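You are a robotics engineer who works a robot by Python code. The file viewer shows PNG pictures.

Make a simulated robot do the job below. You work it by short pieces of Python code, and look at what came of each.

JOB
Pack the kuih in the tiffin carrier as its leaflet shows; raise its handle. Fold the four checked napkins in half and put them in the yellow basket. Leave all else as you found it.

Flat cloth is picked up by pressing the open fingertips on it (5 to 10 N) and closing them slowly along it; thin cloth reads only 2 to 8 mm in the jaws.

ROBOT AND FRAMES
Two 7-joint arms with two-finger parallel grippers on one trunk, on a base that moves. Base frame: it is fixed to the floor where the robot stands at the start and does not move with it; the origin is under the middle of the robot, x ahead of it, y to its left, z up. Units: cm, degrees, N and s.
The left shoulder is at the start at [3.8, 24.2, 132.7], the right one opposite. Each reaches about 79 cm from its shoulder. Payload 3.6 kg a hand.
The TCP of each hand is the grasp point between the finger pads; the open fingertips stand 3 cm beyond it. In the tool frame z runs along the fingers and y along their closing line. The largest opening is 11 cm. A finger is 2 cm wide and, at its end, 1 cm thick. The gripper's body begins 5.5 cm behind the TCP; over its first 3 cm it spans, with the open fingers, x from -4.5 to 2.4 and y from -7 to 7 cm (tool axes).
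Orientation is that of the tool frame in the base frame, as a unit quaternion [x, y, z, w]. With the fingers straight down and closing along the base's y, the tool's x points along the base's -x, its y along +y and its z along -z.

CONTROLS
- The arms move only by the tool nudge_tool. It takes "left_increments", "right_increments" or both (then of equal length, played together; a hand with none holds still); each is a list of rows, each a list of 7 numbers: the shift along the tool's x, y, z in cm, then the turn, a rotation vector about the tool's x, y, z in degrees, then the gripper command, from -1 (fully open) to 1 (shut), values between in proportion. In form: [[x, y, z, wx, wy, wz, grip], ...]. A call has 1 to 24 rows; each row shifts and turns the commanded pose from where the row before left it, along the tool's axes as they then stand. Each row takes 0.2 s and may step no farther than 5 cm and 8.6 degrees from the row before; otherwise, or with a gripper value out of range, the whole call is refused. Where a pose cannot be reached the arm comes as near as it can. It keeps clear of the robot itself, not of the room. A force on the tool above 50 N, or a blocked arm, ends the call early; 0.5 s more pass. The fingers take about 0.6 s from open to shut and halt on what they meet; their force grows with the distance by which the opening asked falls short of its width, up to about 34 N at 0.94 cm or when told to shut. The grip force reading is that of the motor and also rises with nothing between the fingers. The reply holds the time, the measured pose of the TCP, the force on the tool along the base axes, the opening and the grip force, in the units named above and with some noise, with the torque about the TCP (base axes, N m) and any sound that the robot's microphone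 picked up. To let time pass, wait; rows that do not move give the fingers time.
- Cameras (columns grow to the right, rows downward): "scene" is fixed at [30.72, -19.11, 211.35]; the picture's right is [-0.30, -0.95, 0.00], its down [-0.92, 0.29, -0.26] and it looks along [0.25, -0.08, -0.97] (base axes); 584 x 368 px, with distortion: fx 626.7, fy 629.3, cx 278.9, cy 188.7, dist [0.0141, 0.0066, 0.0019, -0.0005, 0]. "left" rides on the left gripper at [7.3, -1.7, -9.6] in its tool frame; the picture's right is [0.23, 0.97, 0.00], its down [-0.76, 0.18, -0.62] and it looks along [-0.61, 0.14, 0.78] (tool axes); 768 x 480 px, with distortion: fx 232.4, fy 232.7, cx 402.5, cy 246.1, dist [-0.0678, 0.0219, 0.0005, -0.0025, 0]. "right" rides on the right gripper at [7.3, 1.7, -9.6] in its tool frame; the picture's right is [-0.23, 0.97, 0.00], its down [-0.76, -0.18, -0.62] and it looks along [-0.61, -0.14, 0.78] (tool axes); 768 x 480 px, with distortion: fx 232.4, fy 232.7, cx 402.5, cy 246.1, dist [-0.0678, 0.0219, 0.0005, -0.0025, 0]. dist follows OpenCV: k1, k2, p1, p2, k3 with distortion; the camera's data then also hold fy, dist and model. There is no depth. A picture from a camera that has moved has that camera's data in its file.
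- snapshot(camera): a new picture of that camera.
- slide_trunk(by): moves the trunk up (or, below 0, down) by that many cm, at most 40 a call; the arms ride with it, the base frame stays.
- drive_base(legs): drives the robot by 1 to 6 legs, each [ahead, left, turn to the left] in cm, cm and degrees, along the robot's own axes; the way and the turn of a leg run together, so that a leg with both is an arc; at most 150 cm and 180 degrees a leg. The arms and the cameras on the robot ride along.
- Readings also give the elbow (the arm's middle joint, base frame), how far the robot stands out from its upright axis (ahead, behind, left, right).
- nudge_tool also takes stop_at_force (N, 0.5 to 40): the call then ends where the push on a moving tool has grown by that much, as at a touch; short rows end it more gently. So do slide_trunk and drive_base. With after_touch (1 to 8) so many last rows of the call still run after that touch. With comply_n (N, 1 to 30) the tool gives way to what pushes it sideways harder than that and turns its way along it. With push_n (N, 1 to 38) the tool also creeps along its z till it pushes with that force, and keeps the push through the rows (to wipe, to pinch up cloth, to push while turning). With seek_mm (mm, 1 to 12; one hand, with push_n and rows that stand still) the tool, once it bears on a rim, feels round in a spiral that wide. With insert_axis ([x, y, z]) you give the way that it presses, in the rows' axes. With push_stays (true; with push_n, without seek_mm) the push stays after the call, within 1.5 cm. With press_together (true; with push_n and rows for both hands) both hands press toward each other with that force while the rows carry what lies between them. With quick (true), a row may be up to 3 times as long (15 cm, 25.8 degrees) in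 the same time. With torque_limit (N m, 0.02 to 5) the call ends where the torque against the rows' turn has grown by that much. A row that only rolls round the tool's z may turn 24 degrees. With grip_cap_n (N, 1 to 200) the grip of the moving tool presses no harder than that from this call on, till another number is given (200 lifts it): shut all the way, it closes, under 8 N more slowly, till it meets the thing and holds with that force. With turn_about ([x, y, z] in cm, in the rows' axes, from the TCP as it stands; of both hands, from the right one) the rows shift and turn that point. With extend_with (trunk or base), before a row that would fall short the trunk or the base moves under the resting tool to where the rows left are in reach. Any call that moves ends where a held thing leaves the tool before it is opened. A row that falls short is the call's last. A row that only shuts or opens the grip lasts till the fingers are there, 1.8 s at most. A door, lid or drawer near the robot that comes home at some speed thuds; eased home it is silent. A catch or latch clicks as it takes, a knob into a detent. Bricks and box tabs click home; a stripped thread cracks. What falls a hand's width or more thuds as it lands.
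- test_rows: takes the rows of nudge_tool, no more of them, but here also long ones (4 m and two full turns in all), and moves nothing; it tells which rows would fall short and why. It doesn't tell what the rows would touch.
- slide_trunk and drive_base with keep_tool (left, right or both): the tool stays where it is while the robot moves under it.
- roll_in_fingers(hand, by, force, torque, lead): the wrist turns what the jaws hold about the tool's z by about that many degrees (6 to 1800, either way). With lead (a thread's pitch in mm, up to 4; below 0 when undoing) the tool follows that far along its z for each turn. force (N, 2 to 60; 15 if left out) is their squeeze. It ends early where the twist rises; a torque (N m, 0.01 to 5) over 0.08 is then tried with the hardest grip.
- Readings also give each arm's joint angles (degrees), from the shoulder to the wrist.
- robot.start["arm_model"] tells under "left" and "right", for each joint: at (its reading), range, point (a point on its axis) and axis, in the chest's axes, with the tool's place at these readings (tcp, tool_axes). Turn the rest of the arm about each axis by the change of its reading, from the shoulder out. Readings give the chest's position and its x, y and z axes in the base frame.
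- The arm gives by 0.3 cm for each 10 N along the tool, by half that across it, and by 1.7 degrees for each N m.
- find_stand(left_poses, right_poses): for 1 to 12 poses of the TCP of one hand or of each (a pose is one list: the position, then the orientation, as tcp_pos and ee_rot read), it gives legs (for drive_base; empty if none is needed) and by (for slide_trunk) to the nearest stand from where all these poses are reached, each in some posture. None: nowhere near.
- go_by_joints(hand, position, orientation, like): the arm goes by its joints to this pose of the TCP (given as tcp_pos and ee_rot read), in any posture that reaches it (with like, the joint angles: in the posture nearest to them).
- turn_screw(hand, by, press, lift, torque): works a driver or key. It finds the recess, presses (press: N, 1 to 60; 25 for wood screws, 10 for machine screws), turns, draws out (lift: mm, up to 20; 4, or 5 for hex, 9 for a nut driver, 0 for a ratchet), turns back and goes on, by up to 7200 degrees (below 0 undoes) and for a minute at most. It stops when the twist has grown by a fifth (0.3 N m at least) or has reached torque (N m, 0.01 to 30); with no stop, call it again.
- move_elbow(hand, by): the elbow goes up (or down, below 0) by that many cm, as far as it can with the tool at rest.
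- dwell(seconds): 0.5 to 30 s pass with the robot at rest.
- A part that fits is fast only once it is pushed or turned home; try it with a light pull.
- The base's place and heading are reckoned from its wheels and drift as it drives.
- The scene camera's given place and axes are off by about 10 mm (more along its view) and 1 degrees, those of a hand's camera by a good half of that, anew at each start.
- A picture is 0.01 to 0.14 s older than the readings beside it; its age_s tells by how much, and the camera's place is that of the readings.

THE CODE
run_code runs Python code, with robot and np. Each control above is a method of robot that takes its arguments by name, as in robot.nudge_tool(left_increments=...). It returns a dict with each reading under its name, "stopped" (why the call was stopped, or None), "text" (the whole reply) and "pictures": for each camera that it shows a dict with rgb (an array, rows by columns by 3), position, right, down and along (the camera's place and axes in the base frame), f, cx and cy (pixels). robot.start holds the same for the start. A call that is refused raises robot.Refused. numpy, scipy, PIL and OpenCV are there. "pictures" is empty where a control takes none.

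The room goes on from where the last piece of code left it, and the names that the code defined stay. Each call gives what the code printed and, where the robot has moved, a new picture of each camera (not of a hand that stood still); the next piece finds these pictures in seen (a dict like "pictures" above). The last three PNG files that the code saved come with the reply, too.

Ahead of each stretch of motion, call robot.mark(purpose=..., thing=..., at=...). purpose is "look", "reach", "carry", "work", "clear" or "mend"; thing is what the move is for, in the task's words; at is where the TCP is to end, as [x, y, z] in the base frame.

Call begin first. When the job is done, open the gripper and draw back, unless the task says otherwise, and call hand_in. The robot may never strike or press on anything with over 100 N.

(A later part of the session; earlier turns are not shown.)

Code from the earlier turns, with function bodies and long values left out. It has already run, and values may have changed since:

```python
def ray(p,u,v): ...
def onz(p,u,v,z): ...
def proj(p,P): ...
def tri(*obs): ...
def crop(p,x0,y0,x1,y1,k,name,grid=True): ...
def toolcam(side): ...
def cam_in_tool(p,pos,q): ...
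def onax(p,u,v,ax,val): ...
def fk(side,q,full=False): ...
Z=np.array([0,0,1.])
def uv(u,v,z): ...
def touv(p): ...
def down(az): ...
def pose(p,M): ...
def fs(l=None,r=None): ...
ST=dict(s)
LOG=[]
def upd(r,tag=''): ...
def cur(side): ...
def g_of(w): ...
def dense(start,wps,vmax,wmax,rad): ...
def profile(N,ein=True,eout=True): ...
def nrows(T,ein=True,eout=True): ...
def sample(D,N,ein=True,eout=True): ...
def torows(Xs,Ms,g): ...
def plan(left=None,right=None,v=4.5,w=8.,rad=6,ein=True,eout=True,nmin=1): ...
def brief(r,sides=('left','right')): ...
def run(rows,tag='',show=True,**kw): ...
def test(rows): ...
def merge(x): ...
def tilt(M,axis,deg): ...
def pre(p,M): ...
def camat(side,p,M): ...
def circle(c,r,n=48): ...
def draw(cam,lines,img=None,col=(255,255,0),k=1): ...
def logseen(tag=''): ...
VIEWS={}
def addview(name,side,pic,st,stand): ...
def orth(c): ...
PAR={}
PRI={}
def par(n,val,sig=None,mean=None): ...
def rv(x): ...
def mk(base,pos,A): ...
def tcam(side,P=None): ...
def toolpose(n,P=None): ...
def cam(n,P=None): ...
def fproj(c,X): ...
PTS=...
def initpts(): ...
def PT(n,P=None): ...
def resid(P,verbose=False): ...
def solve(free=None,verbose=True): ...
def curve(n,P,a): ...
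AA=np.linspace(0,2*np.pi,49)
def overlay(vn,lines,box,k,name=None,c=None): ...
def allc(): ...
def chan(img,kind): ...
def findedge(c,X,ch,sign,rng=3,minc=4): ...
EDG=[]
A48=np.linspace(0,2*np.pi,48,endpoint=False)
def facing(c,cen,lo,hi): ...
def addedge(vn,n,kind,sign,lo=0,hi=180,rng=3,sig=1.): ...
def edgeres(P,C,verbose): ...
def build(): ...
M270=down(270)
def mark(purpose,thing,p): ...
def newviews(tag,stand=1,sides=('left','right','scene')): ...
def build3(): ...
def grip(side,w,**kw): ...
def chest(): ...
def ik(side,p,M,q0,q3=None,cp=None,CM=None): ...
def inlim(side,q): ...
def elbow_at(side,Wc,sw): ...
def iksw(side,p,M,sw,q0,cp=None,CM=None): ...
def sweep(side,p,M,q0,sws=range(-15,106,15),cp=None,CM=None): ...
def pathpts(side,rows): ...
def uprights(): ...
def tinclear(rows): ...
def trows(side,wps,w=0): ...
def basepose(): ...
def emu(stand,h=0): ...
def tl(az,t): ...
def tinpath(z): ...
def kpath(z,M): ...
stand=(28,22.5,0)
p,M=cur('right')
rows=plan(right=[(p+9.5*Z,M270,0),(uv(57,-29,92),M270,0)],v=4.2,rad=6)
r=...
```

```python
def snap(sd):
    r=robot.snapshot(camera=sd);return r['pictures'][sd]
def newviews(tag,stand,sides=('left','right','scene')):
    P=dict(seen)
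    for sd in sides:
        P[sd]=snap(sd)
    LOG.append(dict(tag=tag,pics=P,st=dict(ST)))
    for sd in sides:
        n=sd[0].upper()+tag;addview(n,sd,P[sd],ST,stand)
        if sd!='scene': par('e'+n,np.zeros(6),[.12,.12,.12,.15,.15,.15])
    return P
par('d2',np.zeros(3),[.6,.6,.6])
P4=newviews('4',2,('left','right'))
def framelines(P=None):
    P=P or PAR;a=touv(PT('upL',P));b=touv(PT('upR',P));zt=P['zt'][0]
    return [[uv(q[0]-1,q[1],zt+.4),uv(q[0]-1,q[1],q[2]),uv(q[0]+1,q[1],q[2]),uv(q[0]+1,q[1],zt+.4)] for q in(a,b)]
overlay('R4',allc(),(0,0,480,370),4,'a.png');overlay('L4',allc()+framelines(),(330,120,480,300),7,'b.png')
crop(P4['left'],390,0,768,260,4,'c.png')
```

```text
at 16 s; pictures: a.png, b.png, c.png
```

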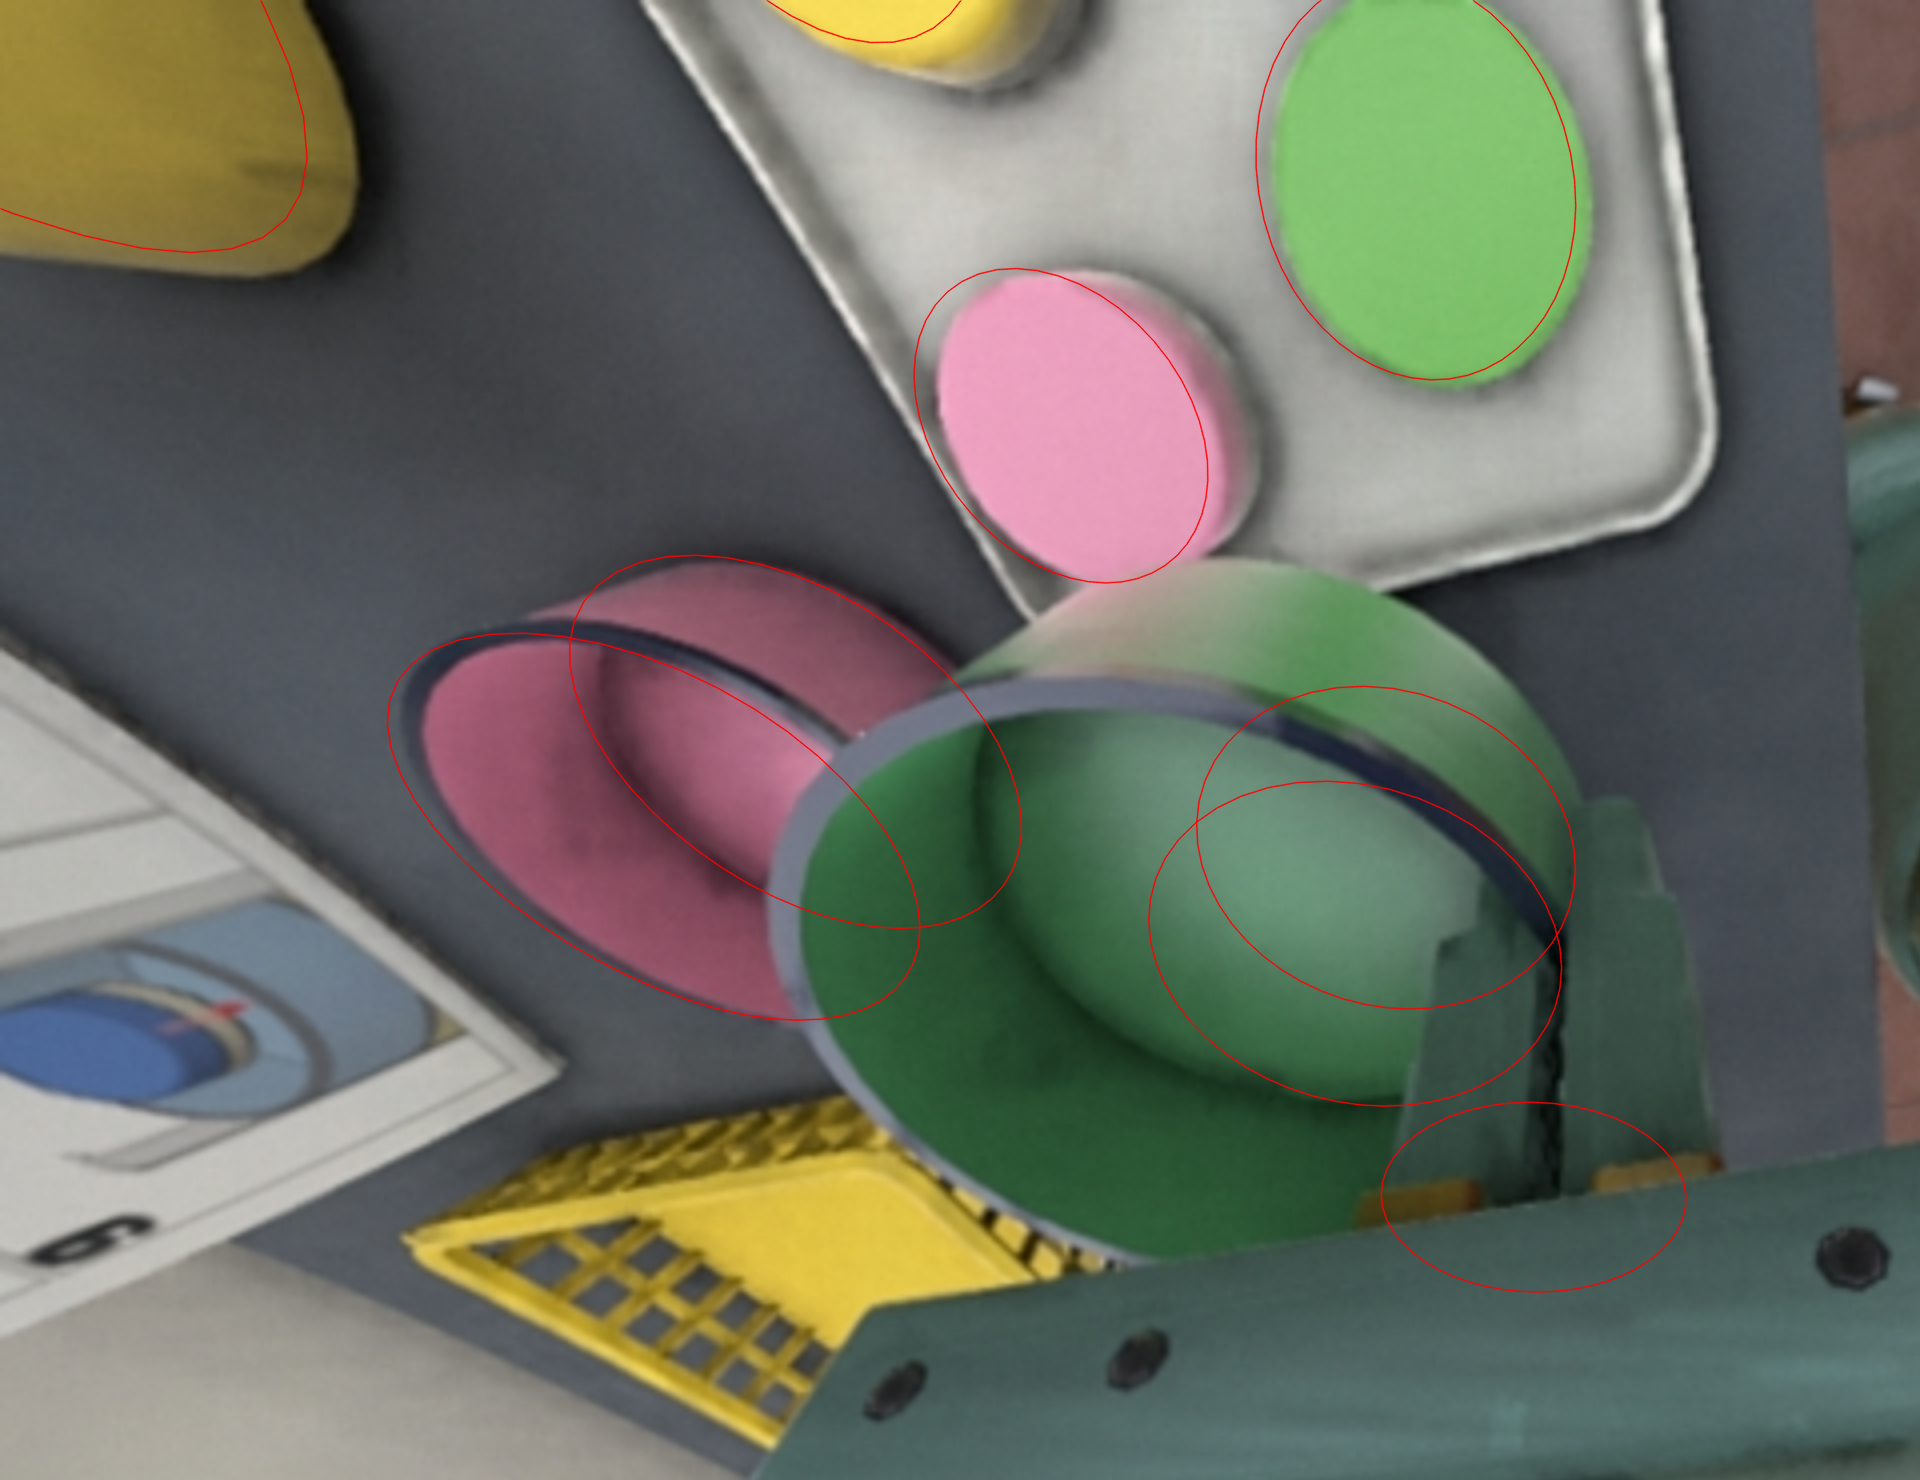

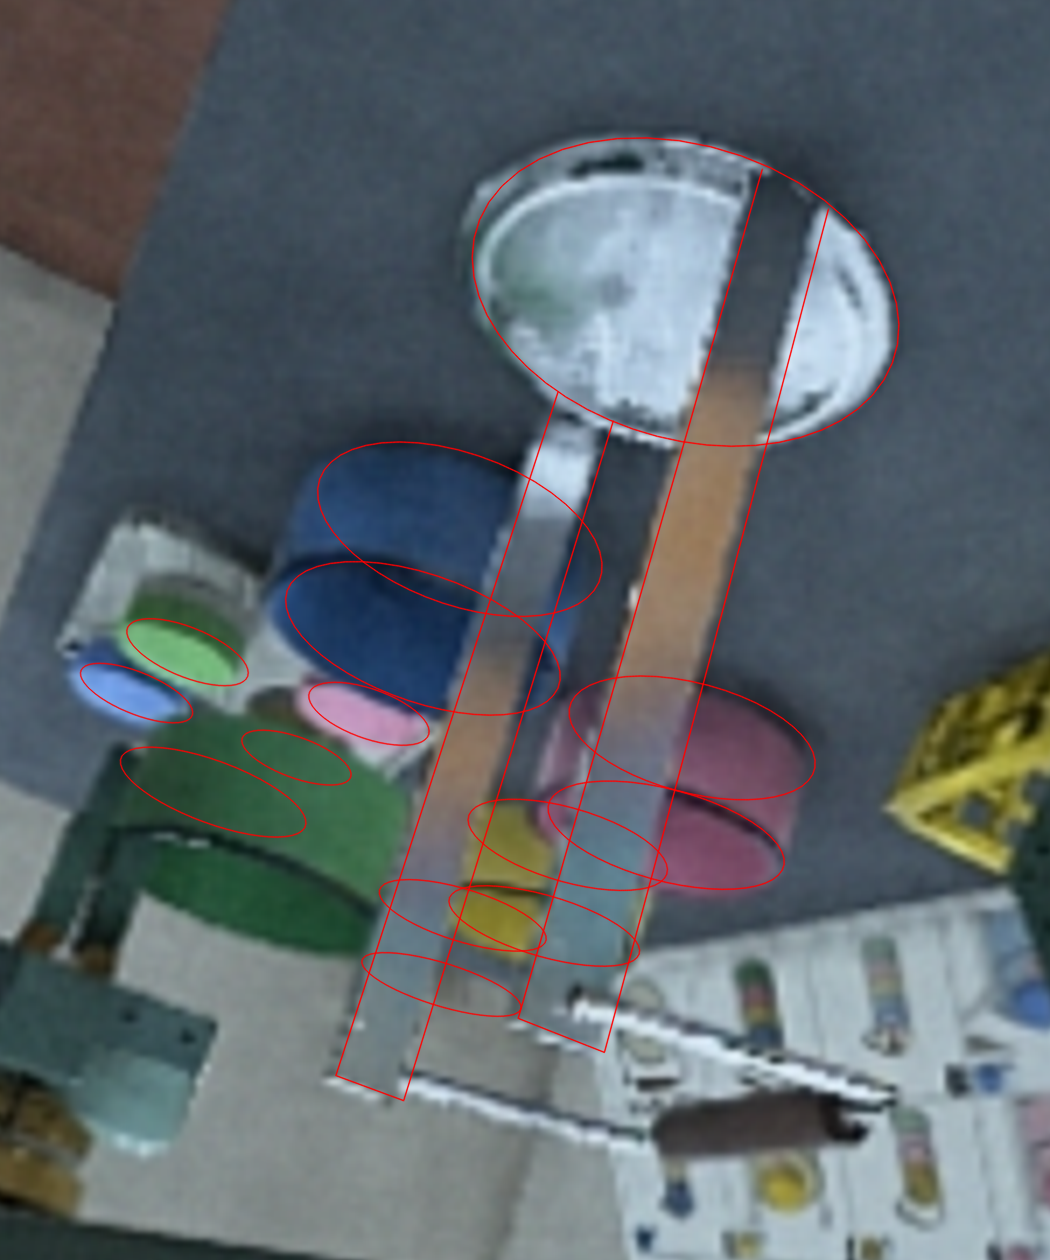

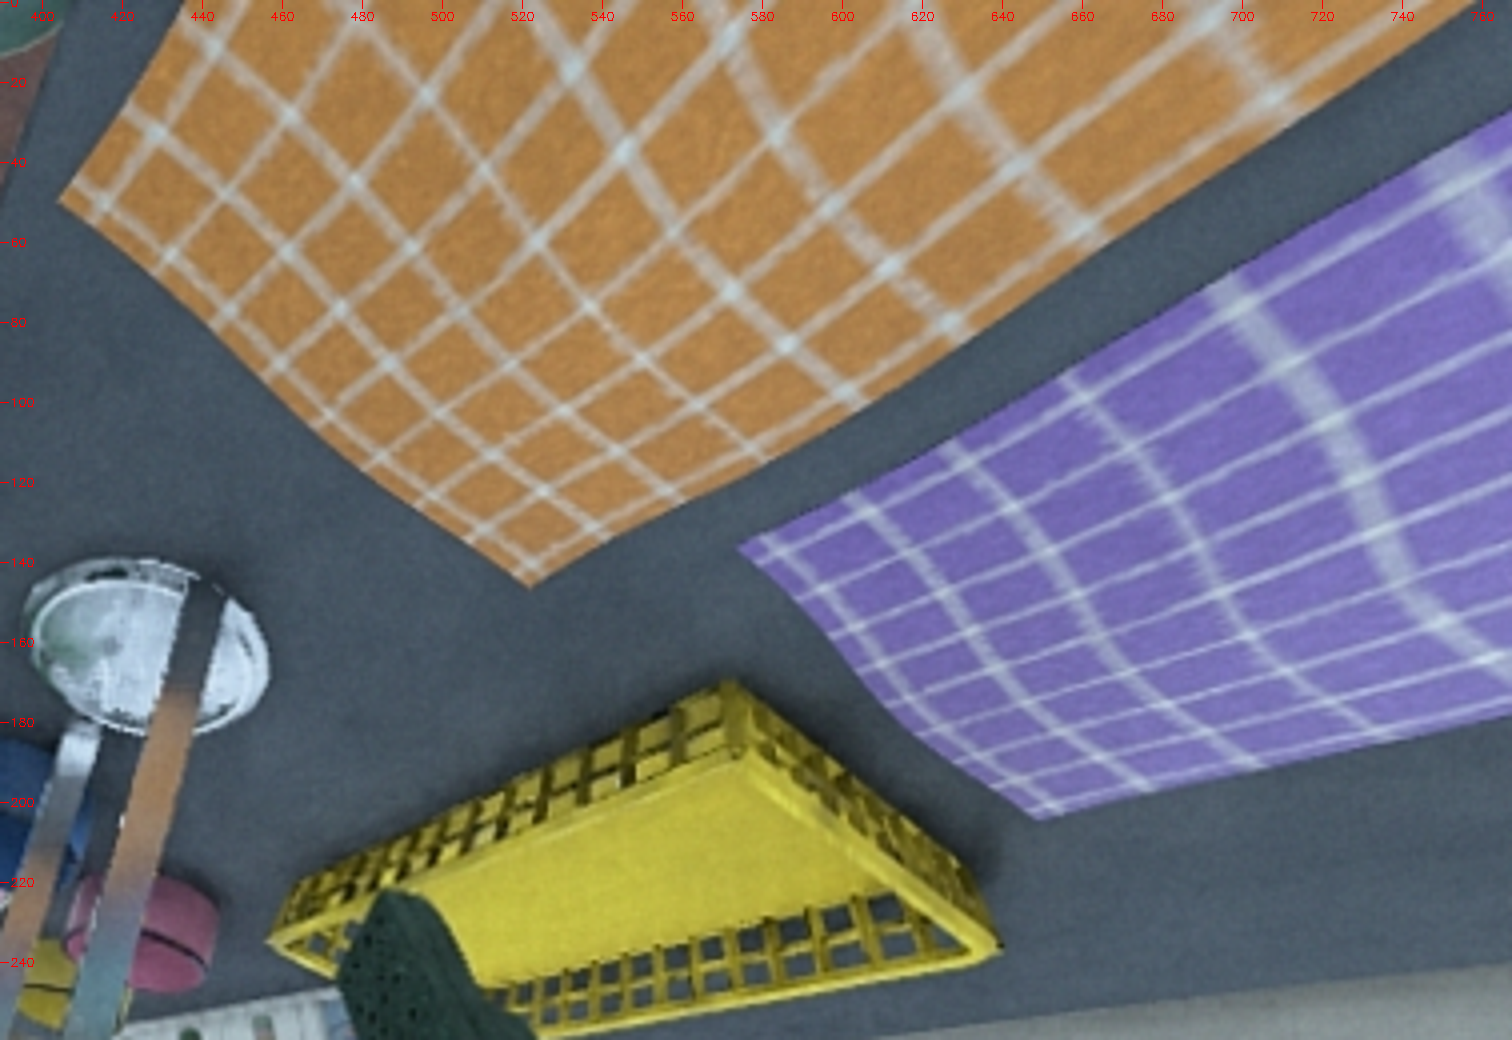

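```python
for n,uvp in dict(o1=(404,49.7),o2=(522.2,146.6),p1=(573.2,136.2),p2=(649.6,204.8),bk_fl=(639,237.3),bk_nr=(455.7,234.8),upL=(408.7,267.4),upR=(381.3,275.2)).items(): PTS[n][1]['L4']=uvp
PTS['leafL'][1]['R4']=(140.5,267)
BASE_EDG=list(EDG)
curve0=curve
def curve(n,P,a):
    if n[0] in 'HI':   # held tin: H rim, I bottom; name H<view>
        p,M=toolpose(n[1:],P);h=P['held'+n[1:]];Q=rv([h[3],h[4],0])
        r,dz=(P['tin'][1],0) if n[0]=='H' else (P['tin'][3],P['tin'][0]-.35)
        loc=h[:3]+(np.stack([r*np.sin(-a),-r*np.cos(a),dz+0*a],1))@Q.T
        return p+loc@M.T
    return curve0(n,P,a)
def addedge(vn,n,kind,sign,lo=0,hi=180,rng=3,sig=1.,arc=None,minc=4):
    c=cam(vn);X=curve(n,PAR,A48);I,E,N=findedge(c,X,chan(c['rgb'],kind),sign,rng,minc)
    m=facing(c,touv(X.mean(0)),lo,hi)
    if arc is not None: m&=((np.degrees(A48)-arc[0])%360<=(arc[1]-arc[0])%360)
    m=m[I];EDG.append((vn,n,A48[I[m]],E[m],N[m],sig))
par('heldR4',[-.15,-5.33,-.2,0,0],[.5,.3,.5,3,3])
def b4(rng):
    EDG[:]=BASE_EDG
    addedge('R4','Kgreen','green',-1,0,180,rng,2);addedge('R4','Kpink','pink',-1,95,180,rng,2);addedge('R4','Tpink','pink',-1,0,180,rng+4,2,arc=(300,60))
    addedge('L4','base','lum',-1,0,180,3,1,arc=(300,60));addedge('L4','Kgreen','green',-1,100,180,3);addedge('L4','Bblue','blue',-1,0,40,3)
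    addedge('R4','HR4','green',-1,0,180,rng,1.5,arc=(225,70));addedge('R4','IR4','green',-1,0,180,rng,1.5,arc=(205,265))
    addedge('L4','HR4','green',-1,0,180,3,1,arc=(235,305))
b4(7);solve(['d2','eR4','eL4','heldR4'],False);b4(4);SD=solve(None,False);resid(PAR,True);print()
for k in('d2','eR4','eL4','heldR4','zt','base','tin','cright'): print(k,PAR[k],SD[k])
print(touv(PT('upL')),touv(PT('upR')))
hl=[curve('HR4',PAR,AA),curve('IR4',PAR,AA)]
overlay('R4',allc()+hl,(0,0,480,370),3,'a.png');overlay('L4',allc()+hl+framelines(),(330,120,480,300),7,'b.png')
```

```text
cost 73.9 1171
cost 66.4 1171
   leafL R1 [ 1.26 -0.53]
   bk_nl L1 [-1.5   1.78]
  fing right 3.92 1 1 [-1.31  0.75]
  fing right 3.92 -1 -1 [1.7  0.19]
  plate right -1 [-2.25 -0.87]
  plate right 1 [-3.03 -1.8 ]
  plate left -1 [ 1.89 -3.43]
  plate left 1 [3.16 4.68]
  S lid n=48 mean -0.00 sd 0.12;  R1 lid n=48 mean -0.04 sd 0.12;  R2 lid n=48 mean -0.02 sd 0.12;  S base n=15 mean -0.03 sd 0.20;  L2 base n=23 mean 0.01 sd 0.32;  S Tgreen n=22 mean -0.02 sd 0.13;  S Bgreen n=14 mean 0.12 sd 0.12;  S Kgreen n=26 mean 0.02 sd 0.12;  S Tyellow n=21 mean 0.11 sd 0.09;  S Byellow n=15 mean -0.02 sd 0.18;  S Kyellow n=26 mean -0.01 sd 0.18;  S Tpink n=22 mean -0.01 sd 0.17;  S Bpink n=14 mean -0.01 sd 0.16;  S Kpink n=26 mean -0.10 sd 0.16;  S Tblue n=22 mean -0.19 sd 0.21;  S Bblue n=14 mean -0.23 sd 0.17;  S Kblue n=26 mean -0.03 sd 0.15;  R2 Tgreen n=29 mean 0.06 sd 0.18;  R2 Bgreen n=15 mean -0.10 sd 0.23;  R1 Bgreen n=15 mean 0.01 sd 0.22;  R1 Tyellow n=24 mean -0.02 sd 0.18;  R1 Byellow n=16 mean -0.05 sd 0.13;  R2 Byellow n=16 mean 0.04 sd 0.16;  R1 Bpink n=13 mean -0.02 sd 0.17;  R2 Bpink n=13 mean 0.04 sd 0.18;  R2 Kgreen n=22 mean 0.10 sd 0.20;  R2 Kblue n=22 mean -0.14 sd 0.16;  R1 Kyellow n=21 mean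 0.03 sd 0.20;  L0 Kgreen n=22 mean 0.11 sd 0.18;  L0 Kblue n=21 mean -0.00 sd 0.26;  L0 Byellow n=8 mean 0.25 sd 0.24;  R3 Tgreen n=11 mean 0.28 sd 1.56;  R3 Bgreen n=12 mean 0.03 sd 0.25;  R3 lid n=34 mean 0.19 sd 0.80;  R4 Kgreen n=40 mean -0.21 sd 0.23;  R4 Kpink n=22 mean 0.36 sd 0.84;  R4 Tpink n=16 mean -0.04 sd 0.29;  L4 base n=13 mean 0.02 sd 0.17;  L4 Kgreen n=22 mean 0.05 sd 0.35;  L4 Bblue n=7 mean 0.55 sd 0.27;  R4 HR4 n=26 mean 0.04 sd 0.57;  R4 IR4 n=7 mean 0.02 sd 0.31;  L4 HR4 n=9 mean -0.00 sd 0.20;
d2 [ 0.21 -0.1  -0.1 ] [0.14 0.22 0.16]
eR4 [ 0.01 -0.02  0.1  -0.02 -0.11 -0.09] [0.11 0.1  0.09 0.15 0.15 0.15]
eL4 [-0.    0.02 -0.07  0.16 -0.05  0.08] [0.11 0.11 0.1  0.15 0.12 0.13]
heldR4 [-0.05 -5.31 -0.16 -0.06  0.24] [0.05 0.07 0.1  0.79 0.62]
zt [77.76] [0.13]
base [63.5  12.83  0.27  6.13] [0.17 0.18 0.12 0.04]
tin [5.05 5.16 0.2  5.47] [0.08 0.03 0.05 0.04]
cright [ 0.16  0.29 -0.04 -0.48  1.26  0.42] [0.05 0.06 0.06 0.19 0.2  0.16]
[ 63.54  18.8  100.64] [ 63.4    6.87 100.62]
at 16 s; pictures: a.png, b.png
```

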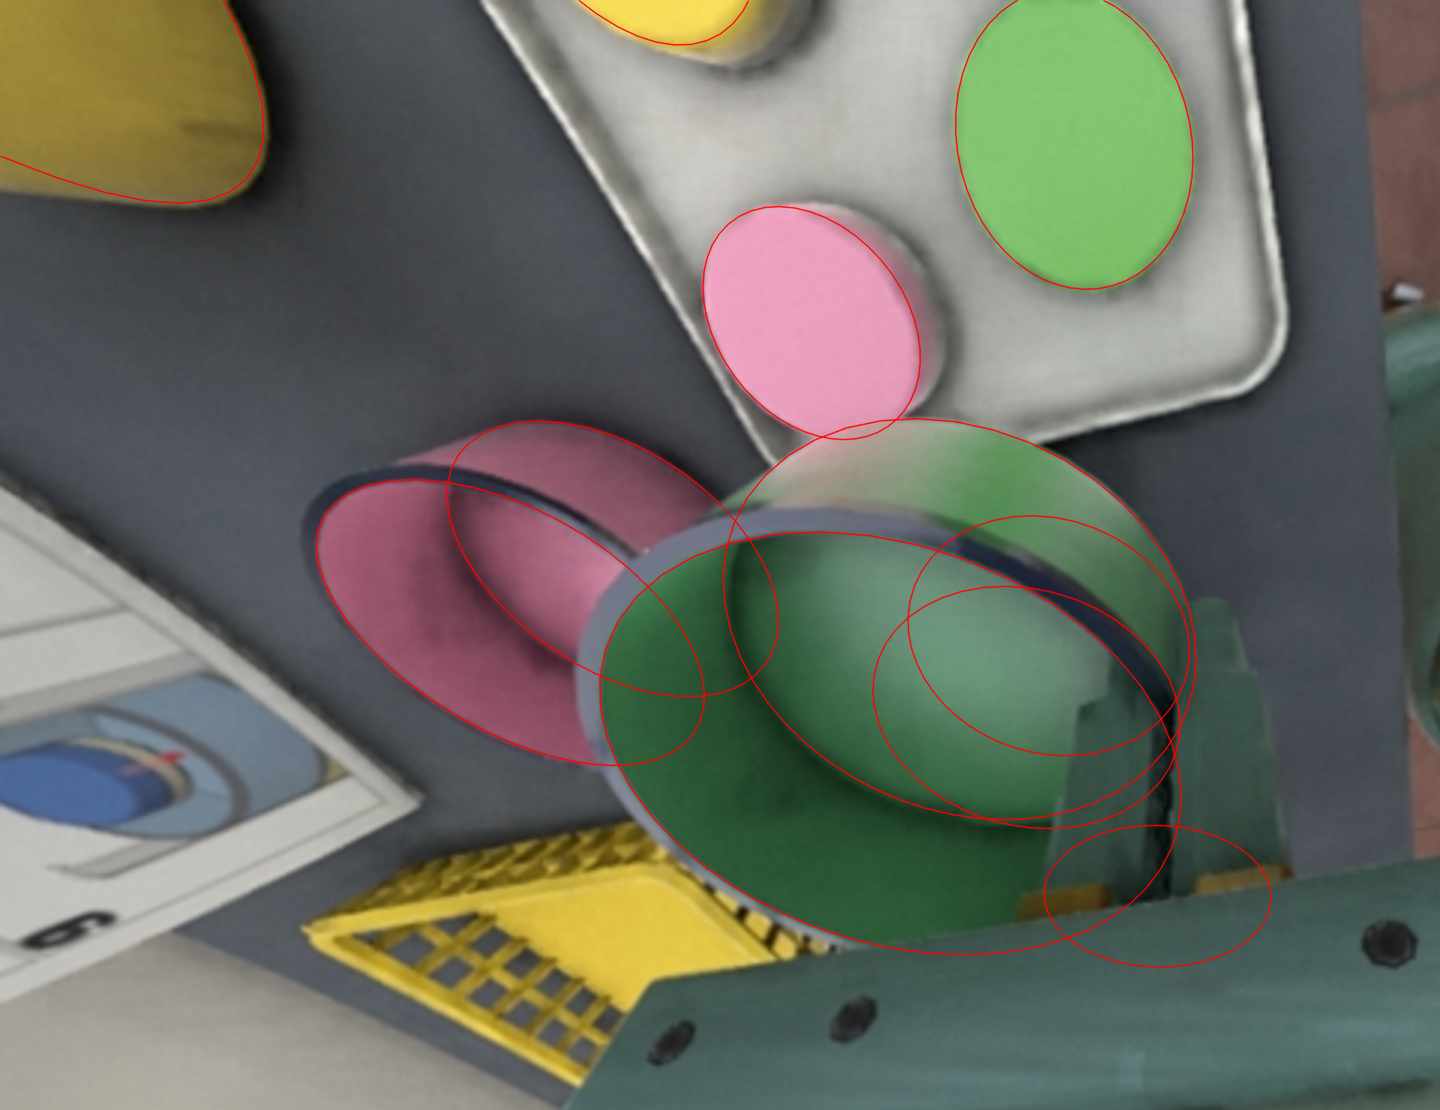

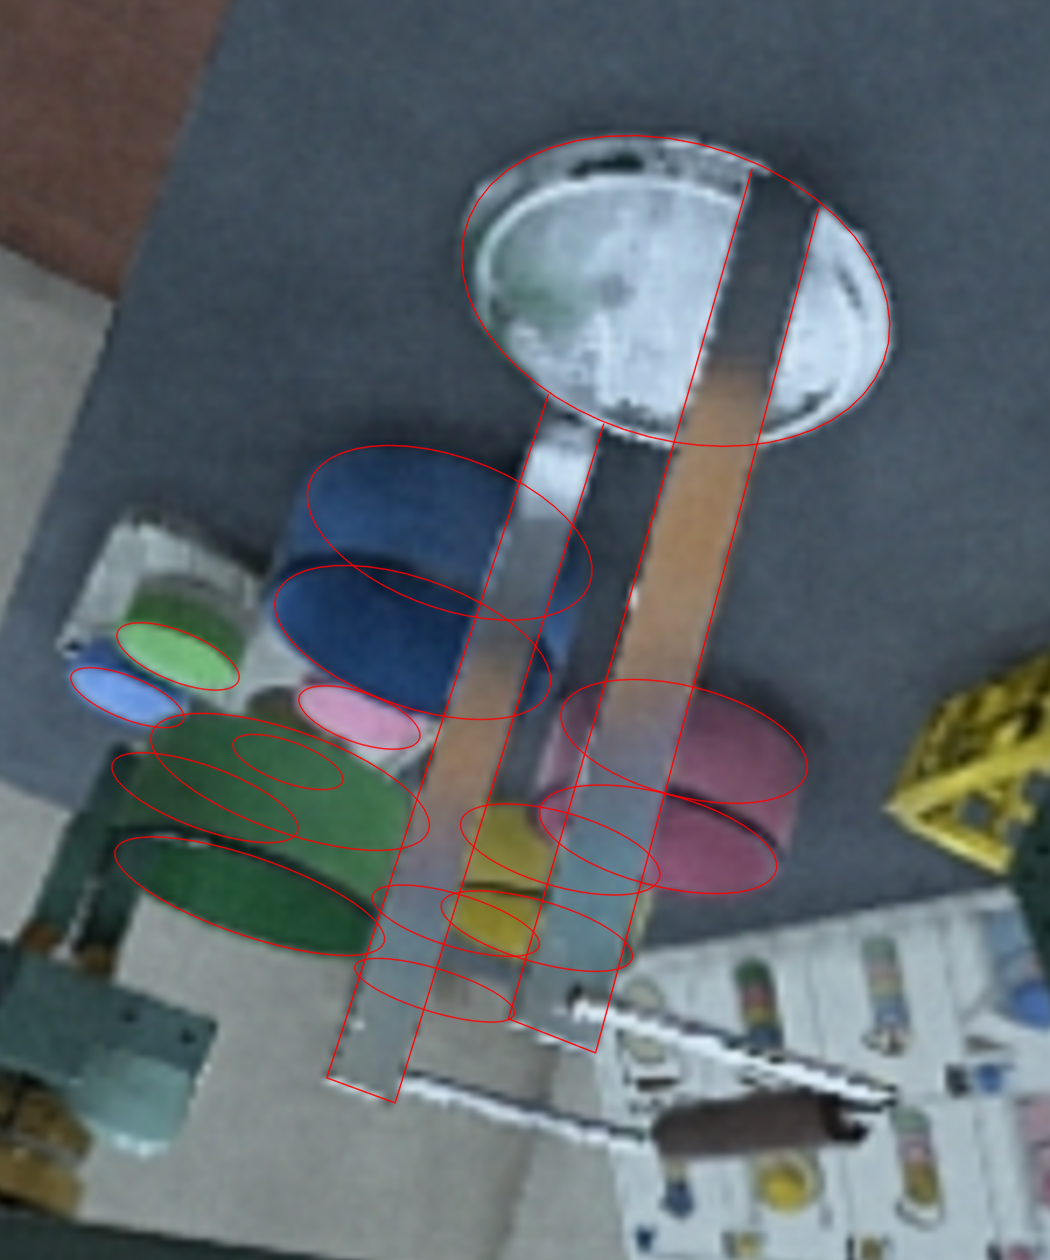

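```python
def corr(vn): return toolpose(vn)[0]-VIEWS[vn]['p']
CO=corr('R4');print(touv(CO))
FC=np.array([63.49,12.83])
p,M=cur('right')
E=uv(FC[0]-5.5-5.31,FC[1]-0.05,87.5)-CO
rows=plan(right=[(uv(49.3,2,91),M270,0),(uv(49.3,12.3,89),M270,0),(E,M270,0)],v=3.6,rad=[5,2.5])
tinclear(rows);test(rows)
```

```text
[ 0.22 -0.17  0.1 ]
upright clearance 1.93 at [57.79 12.95 82.55]
 over blue min gap 2.7
9 rows: every row is in reach
at 16 s; pictures: scene
```

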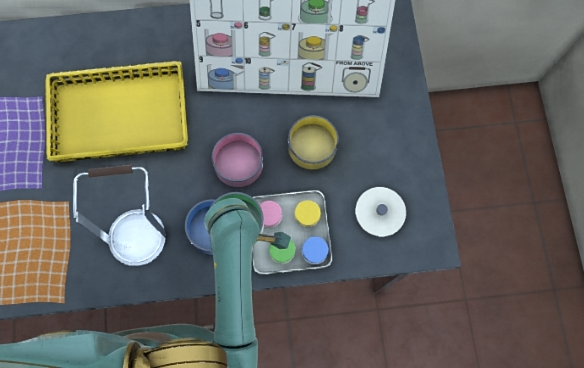

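```python
r=run(rows,'entry')
P5=newviews('5',2)
PAR['heldR5']=PAR['heldR4'].copy();PRI['heldR5']=(PAR['heldR4'].copy(),np.array([.05,.05,.05,.4,.4]))
hl=[curve('HR5',PAR,AA),curve('IR5',PAR,AA)]
overlay('R5',allc()+hl+framelines(),(0,60,480,480),3,'a.png');overlay('L5',allc()+hl+framelines(),(270,110,480,320),6,'b.png');overlay('S5',allc()+hl+framelines(),(50,150,250,330),6,'c.png')
```

```text
t 18.4 stopped: None
 right uv[52.44 13.01 87.42] az 269.8 z[-0. -0. -1.] F[ 0.    0.51 -0.8 ] M[-0.06  0.06  0.  ] open 0.23 gf 34.6 q[-11  -2 -29 117 123 132  68] el[ 26.88   0.12 101.9 ]
  | right joints allow a turn about the tool's z of: [0.0, -290.0]
at 18 s; pictures: scene, right, a.png, b.png, c.png
```

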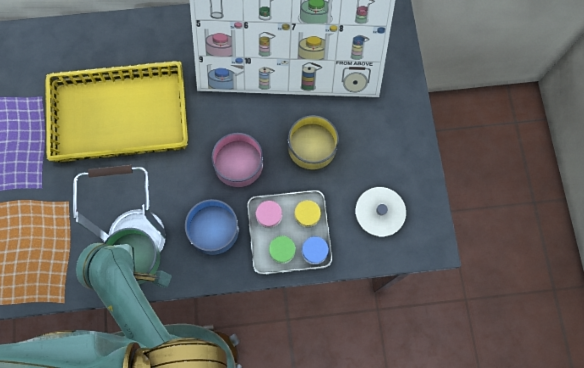

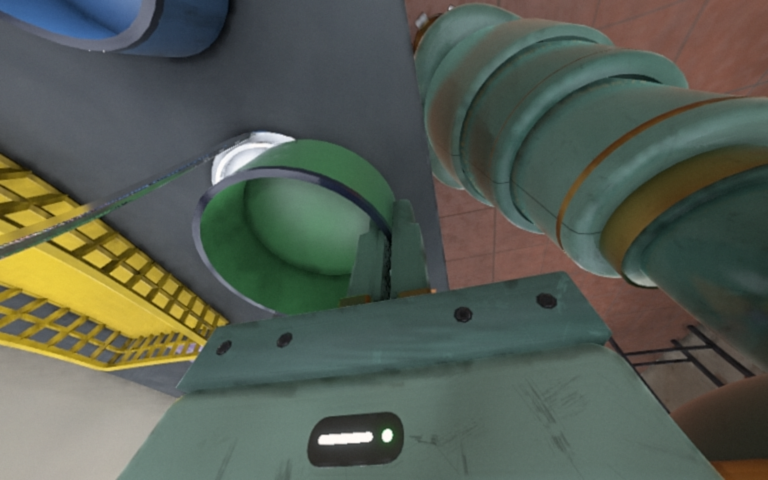

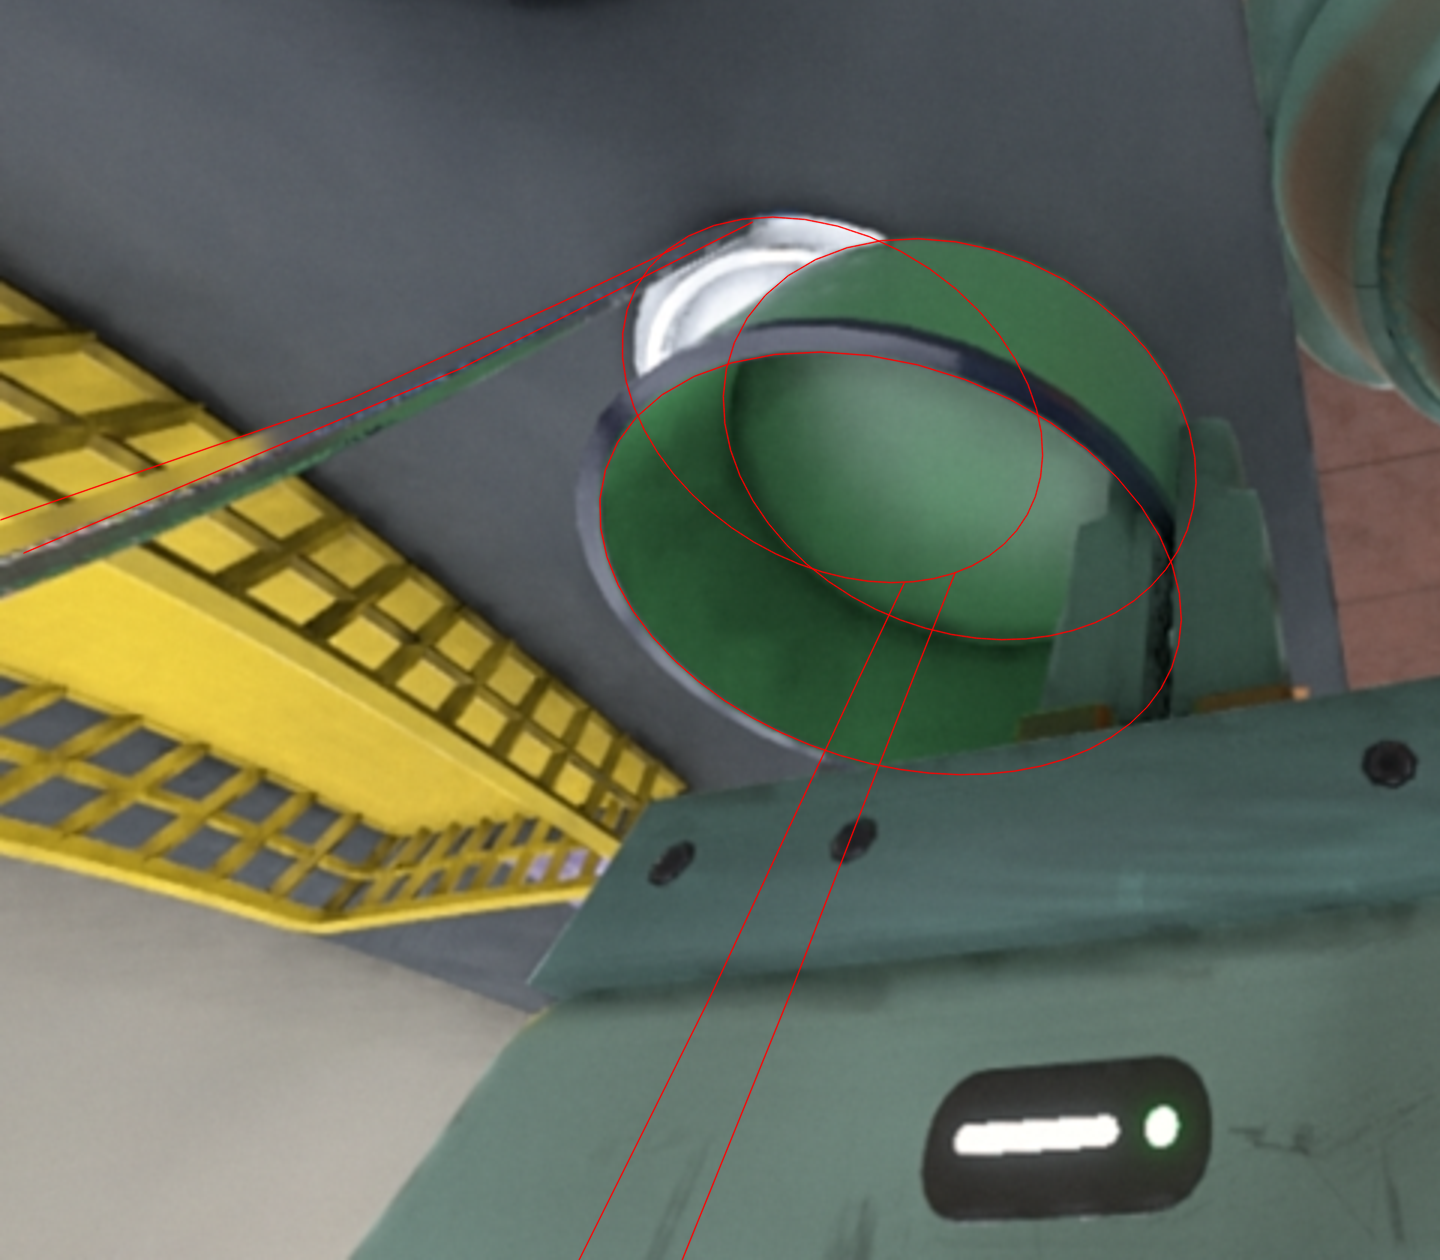

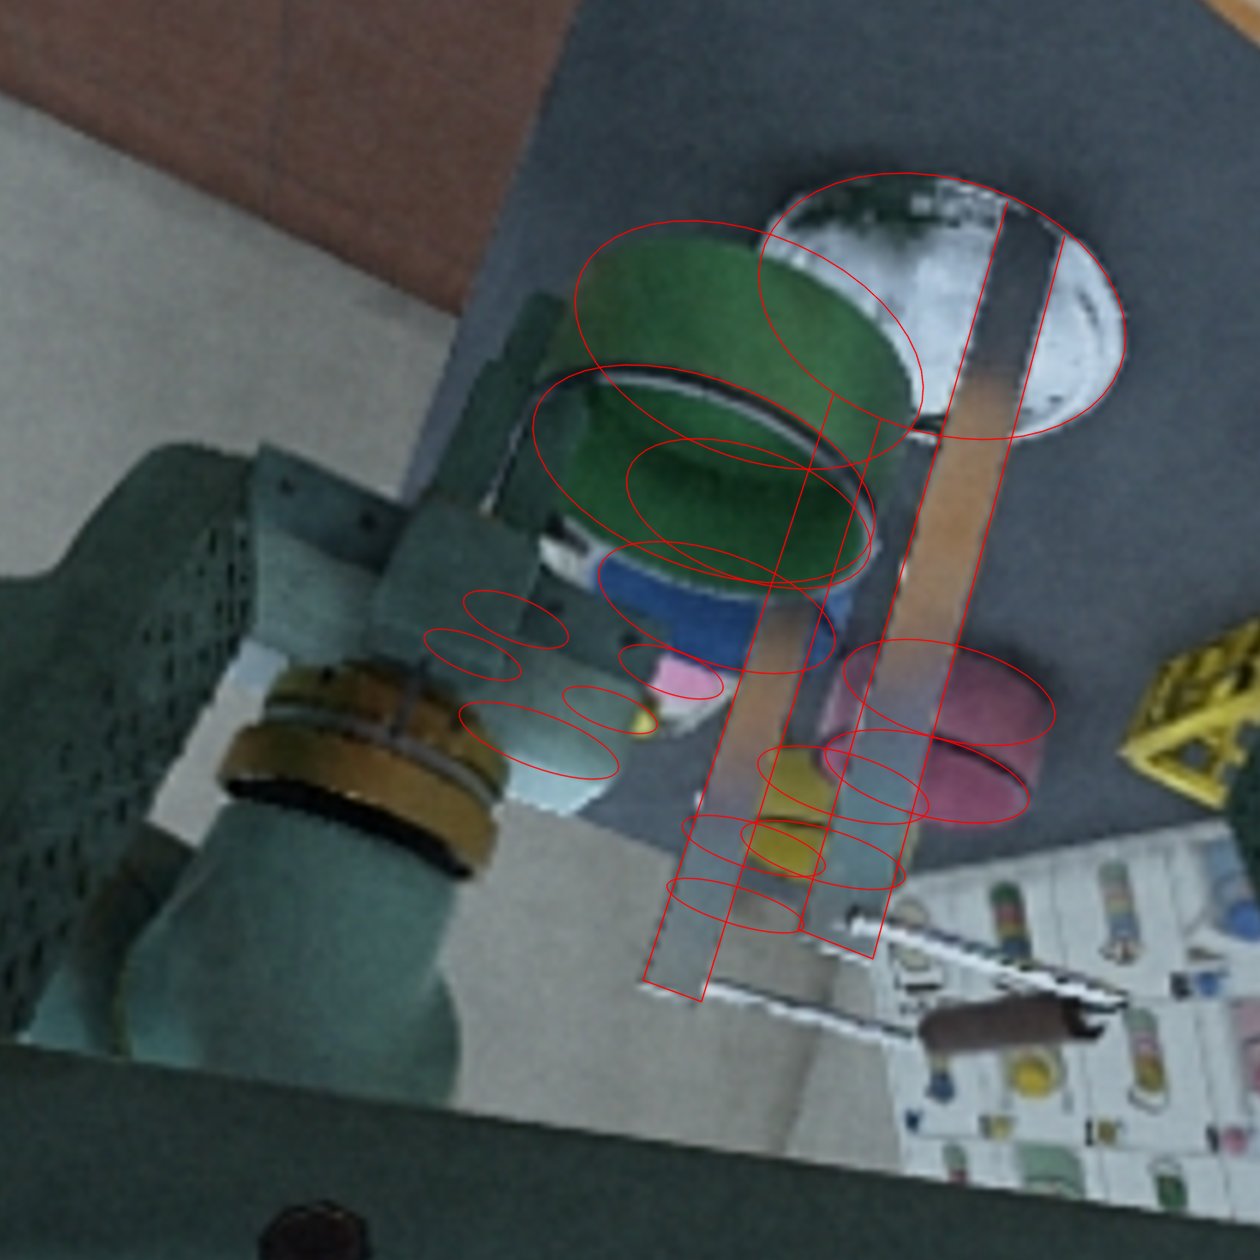

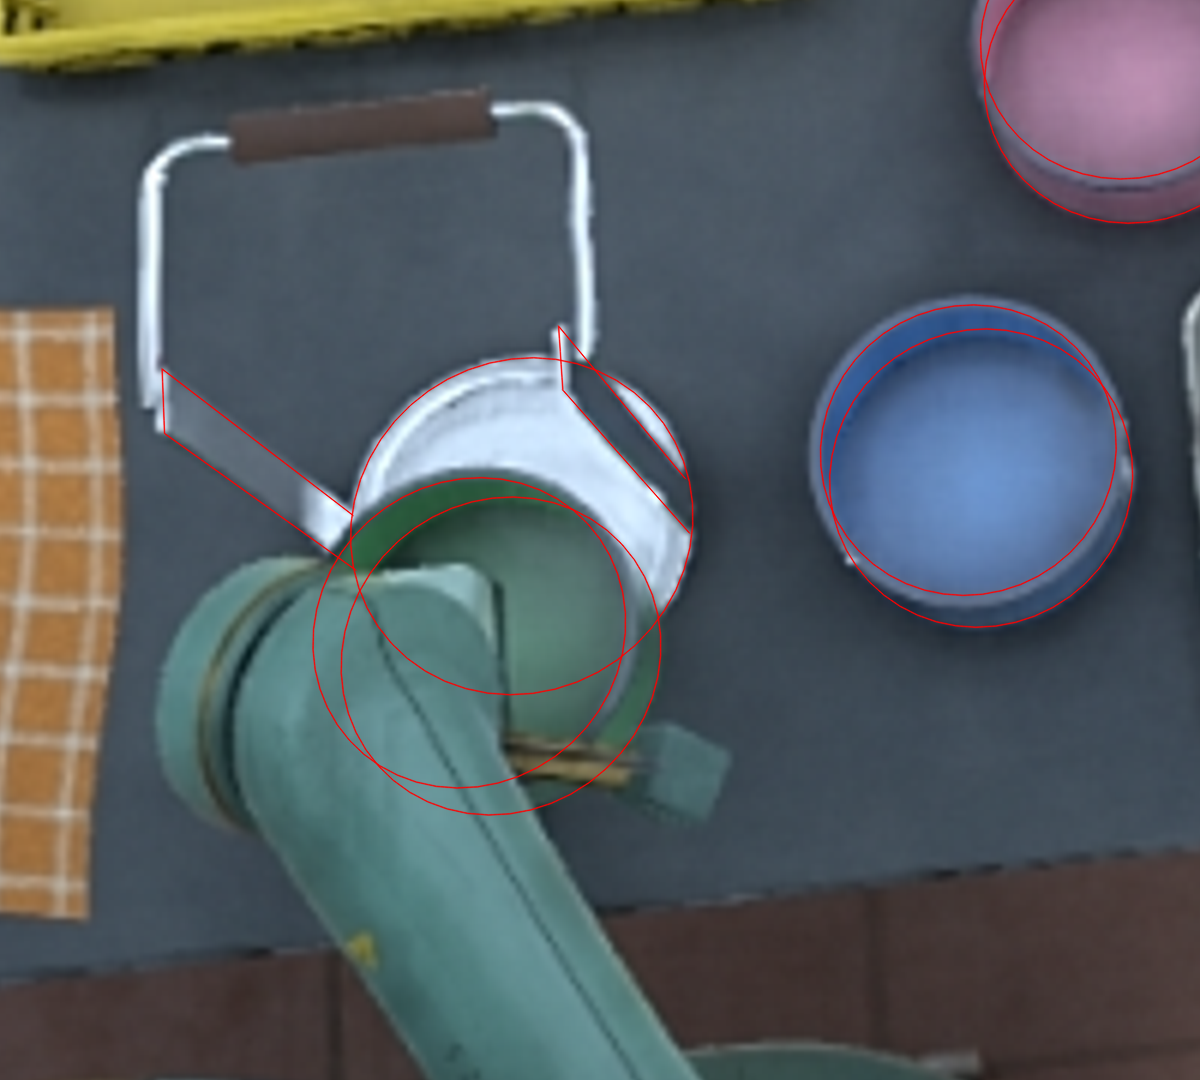

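```python
crop(P5['right'],0,120,300,270,6,'a.png');crop(P5['right'],0,0,260,80,6,'b.png')
```

```text
at 18 s; pictures: a.png, b.png
```

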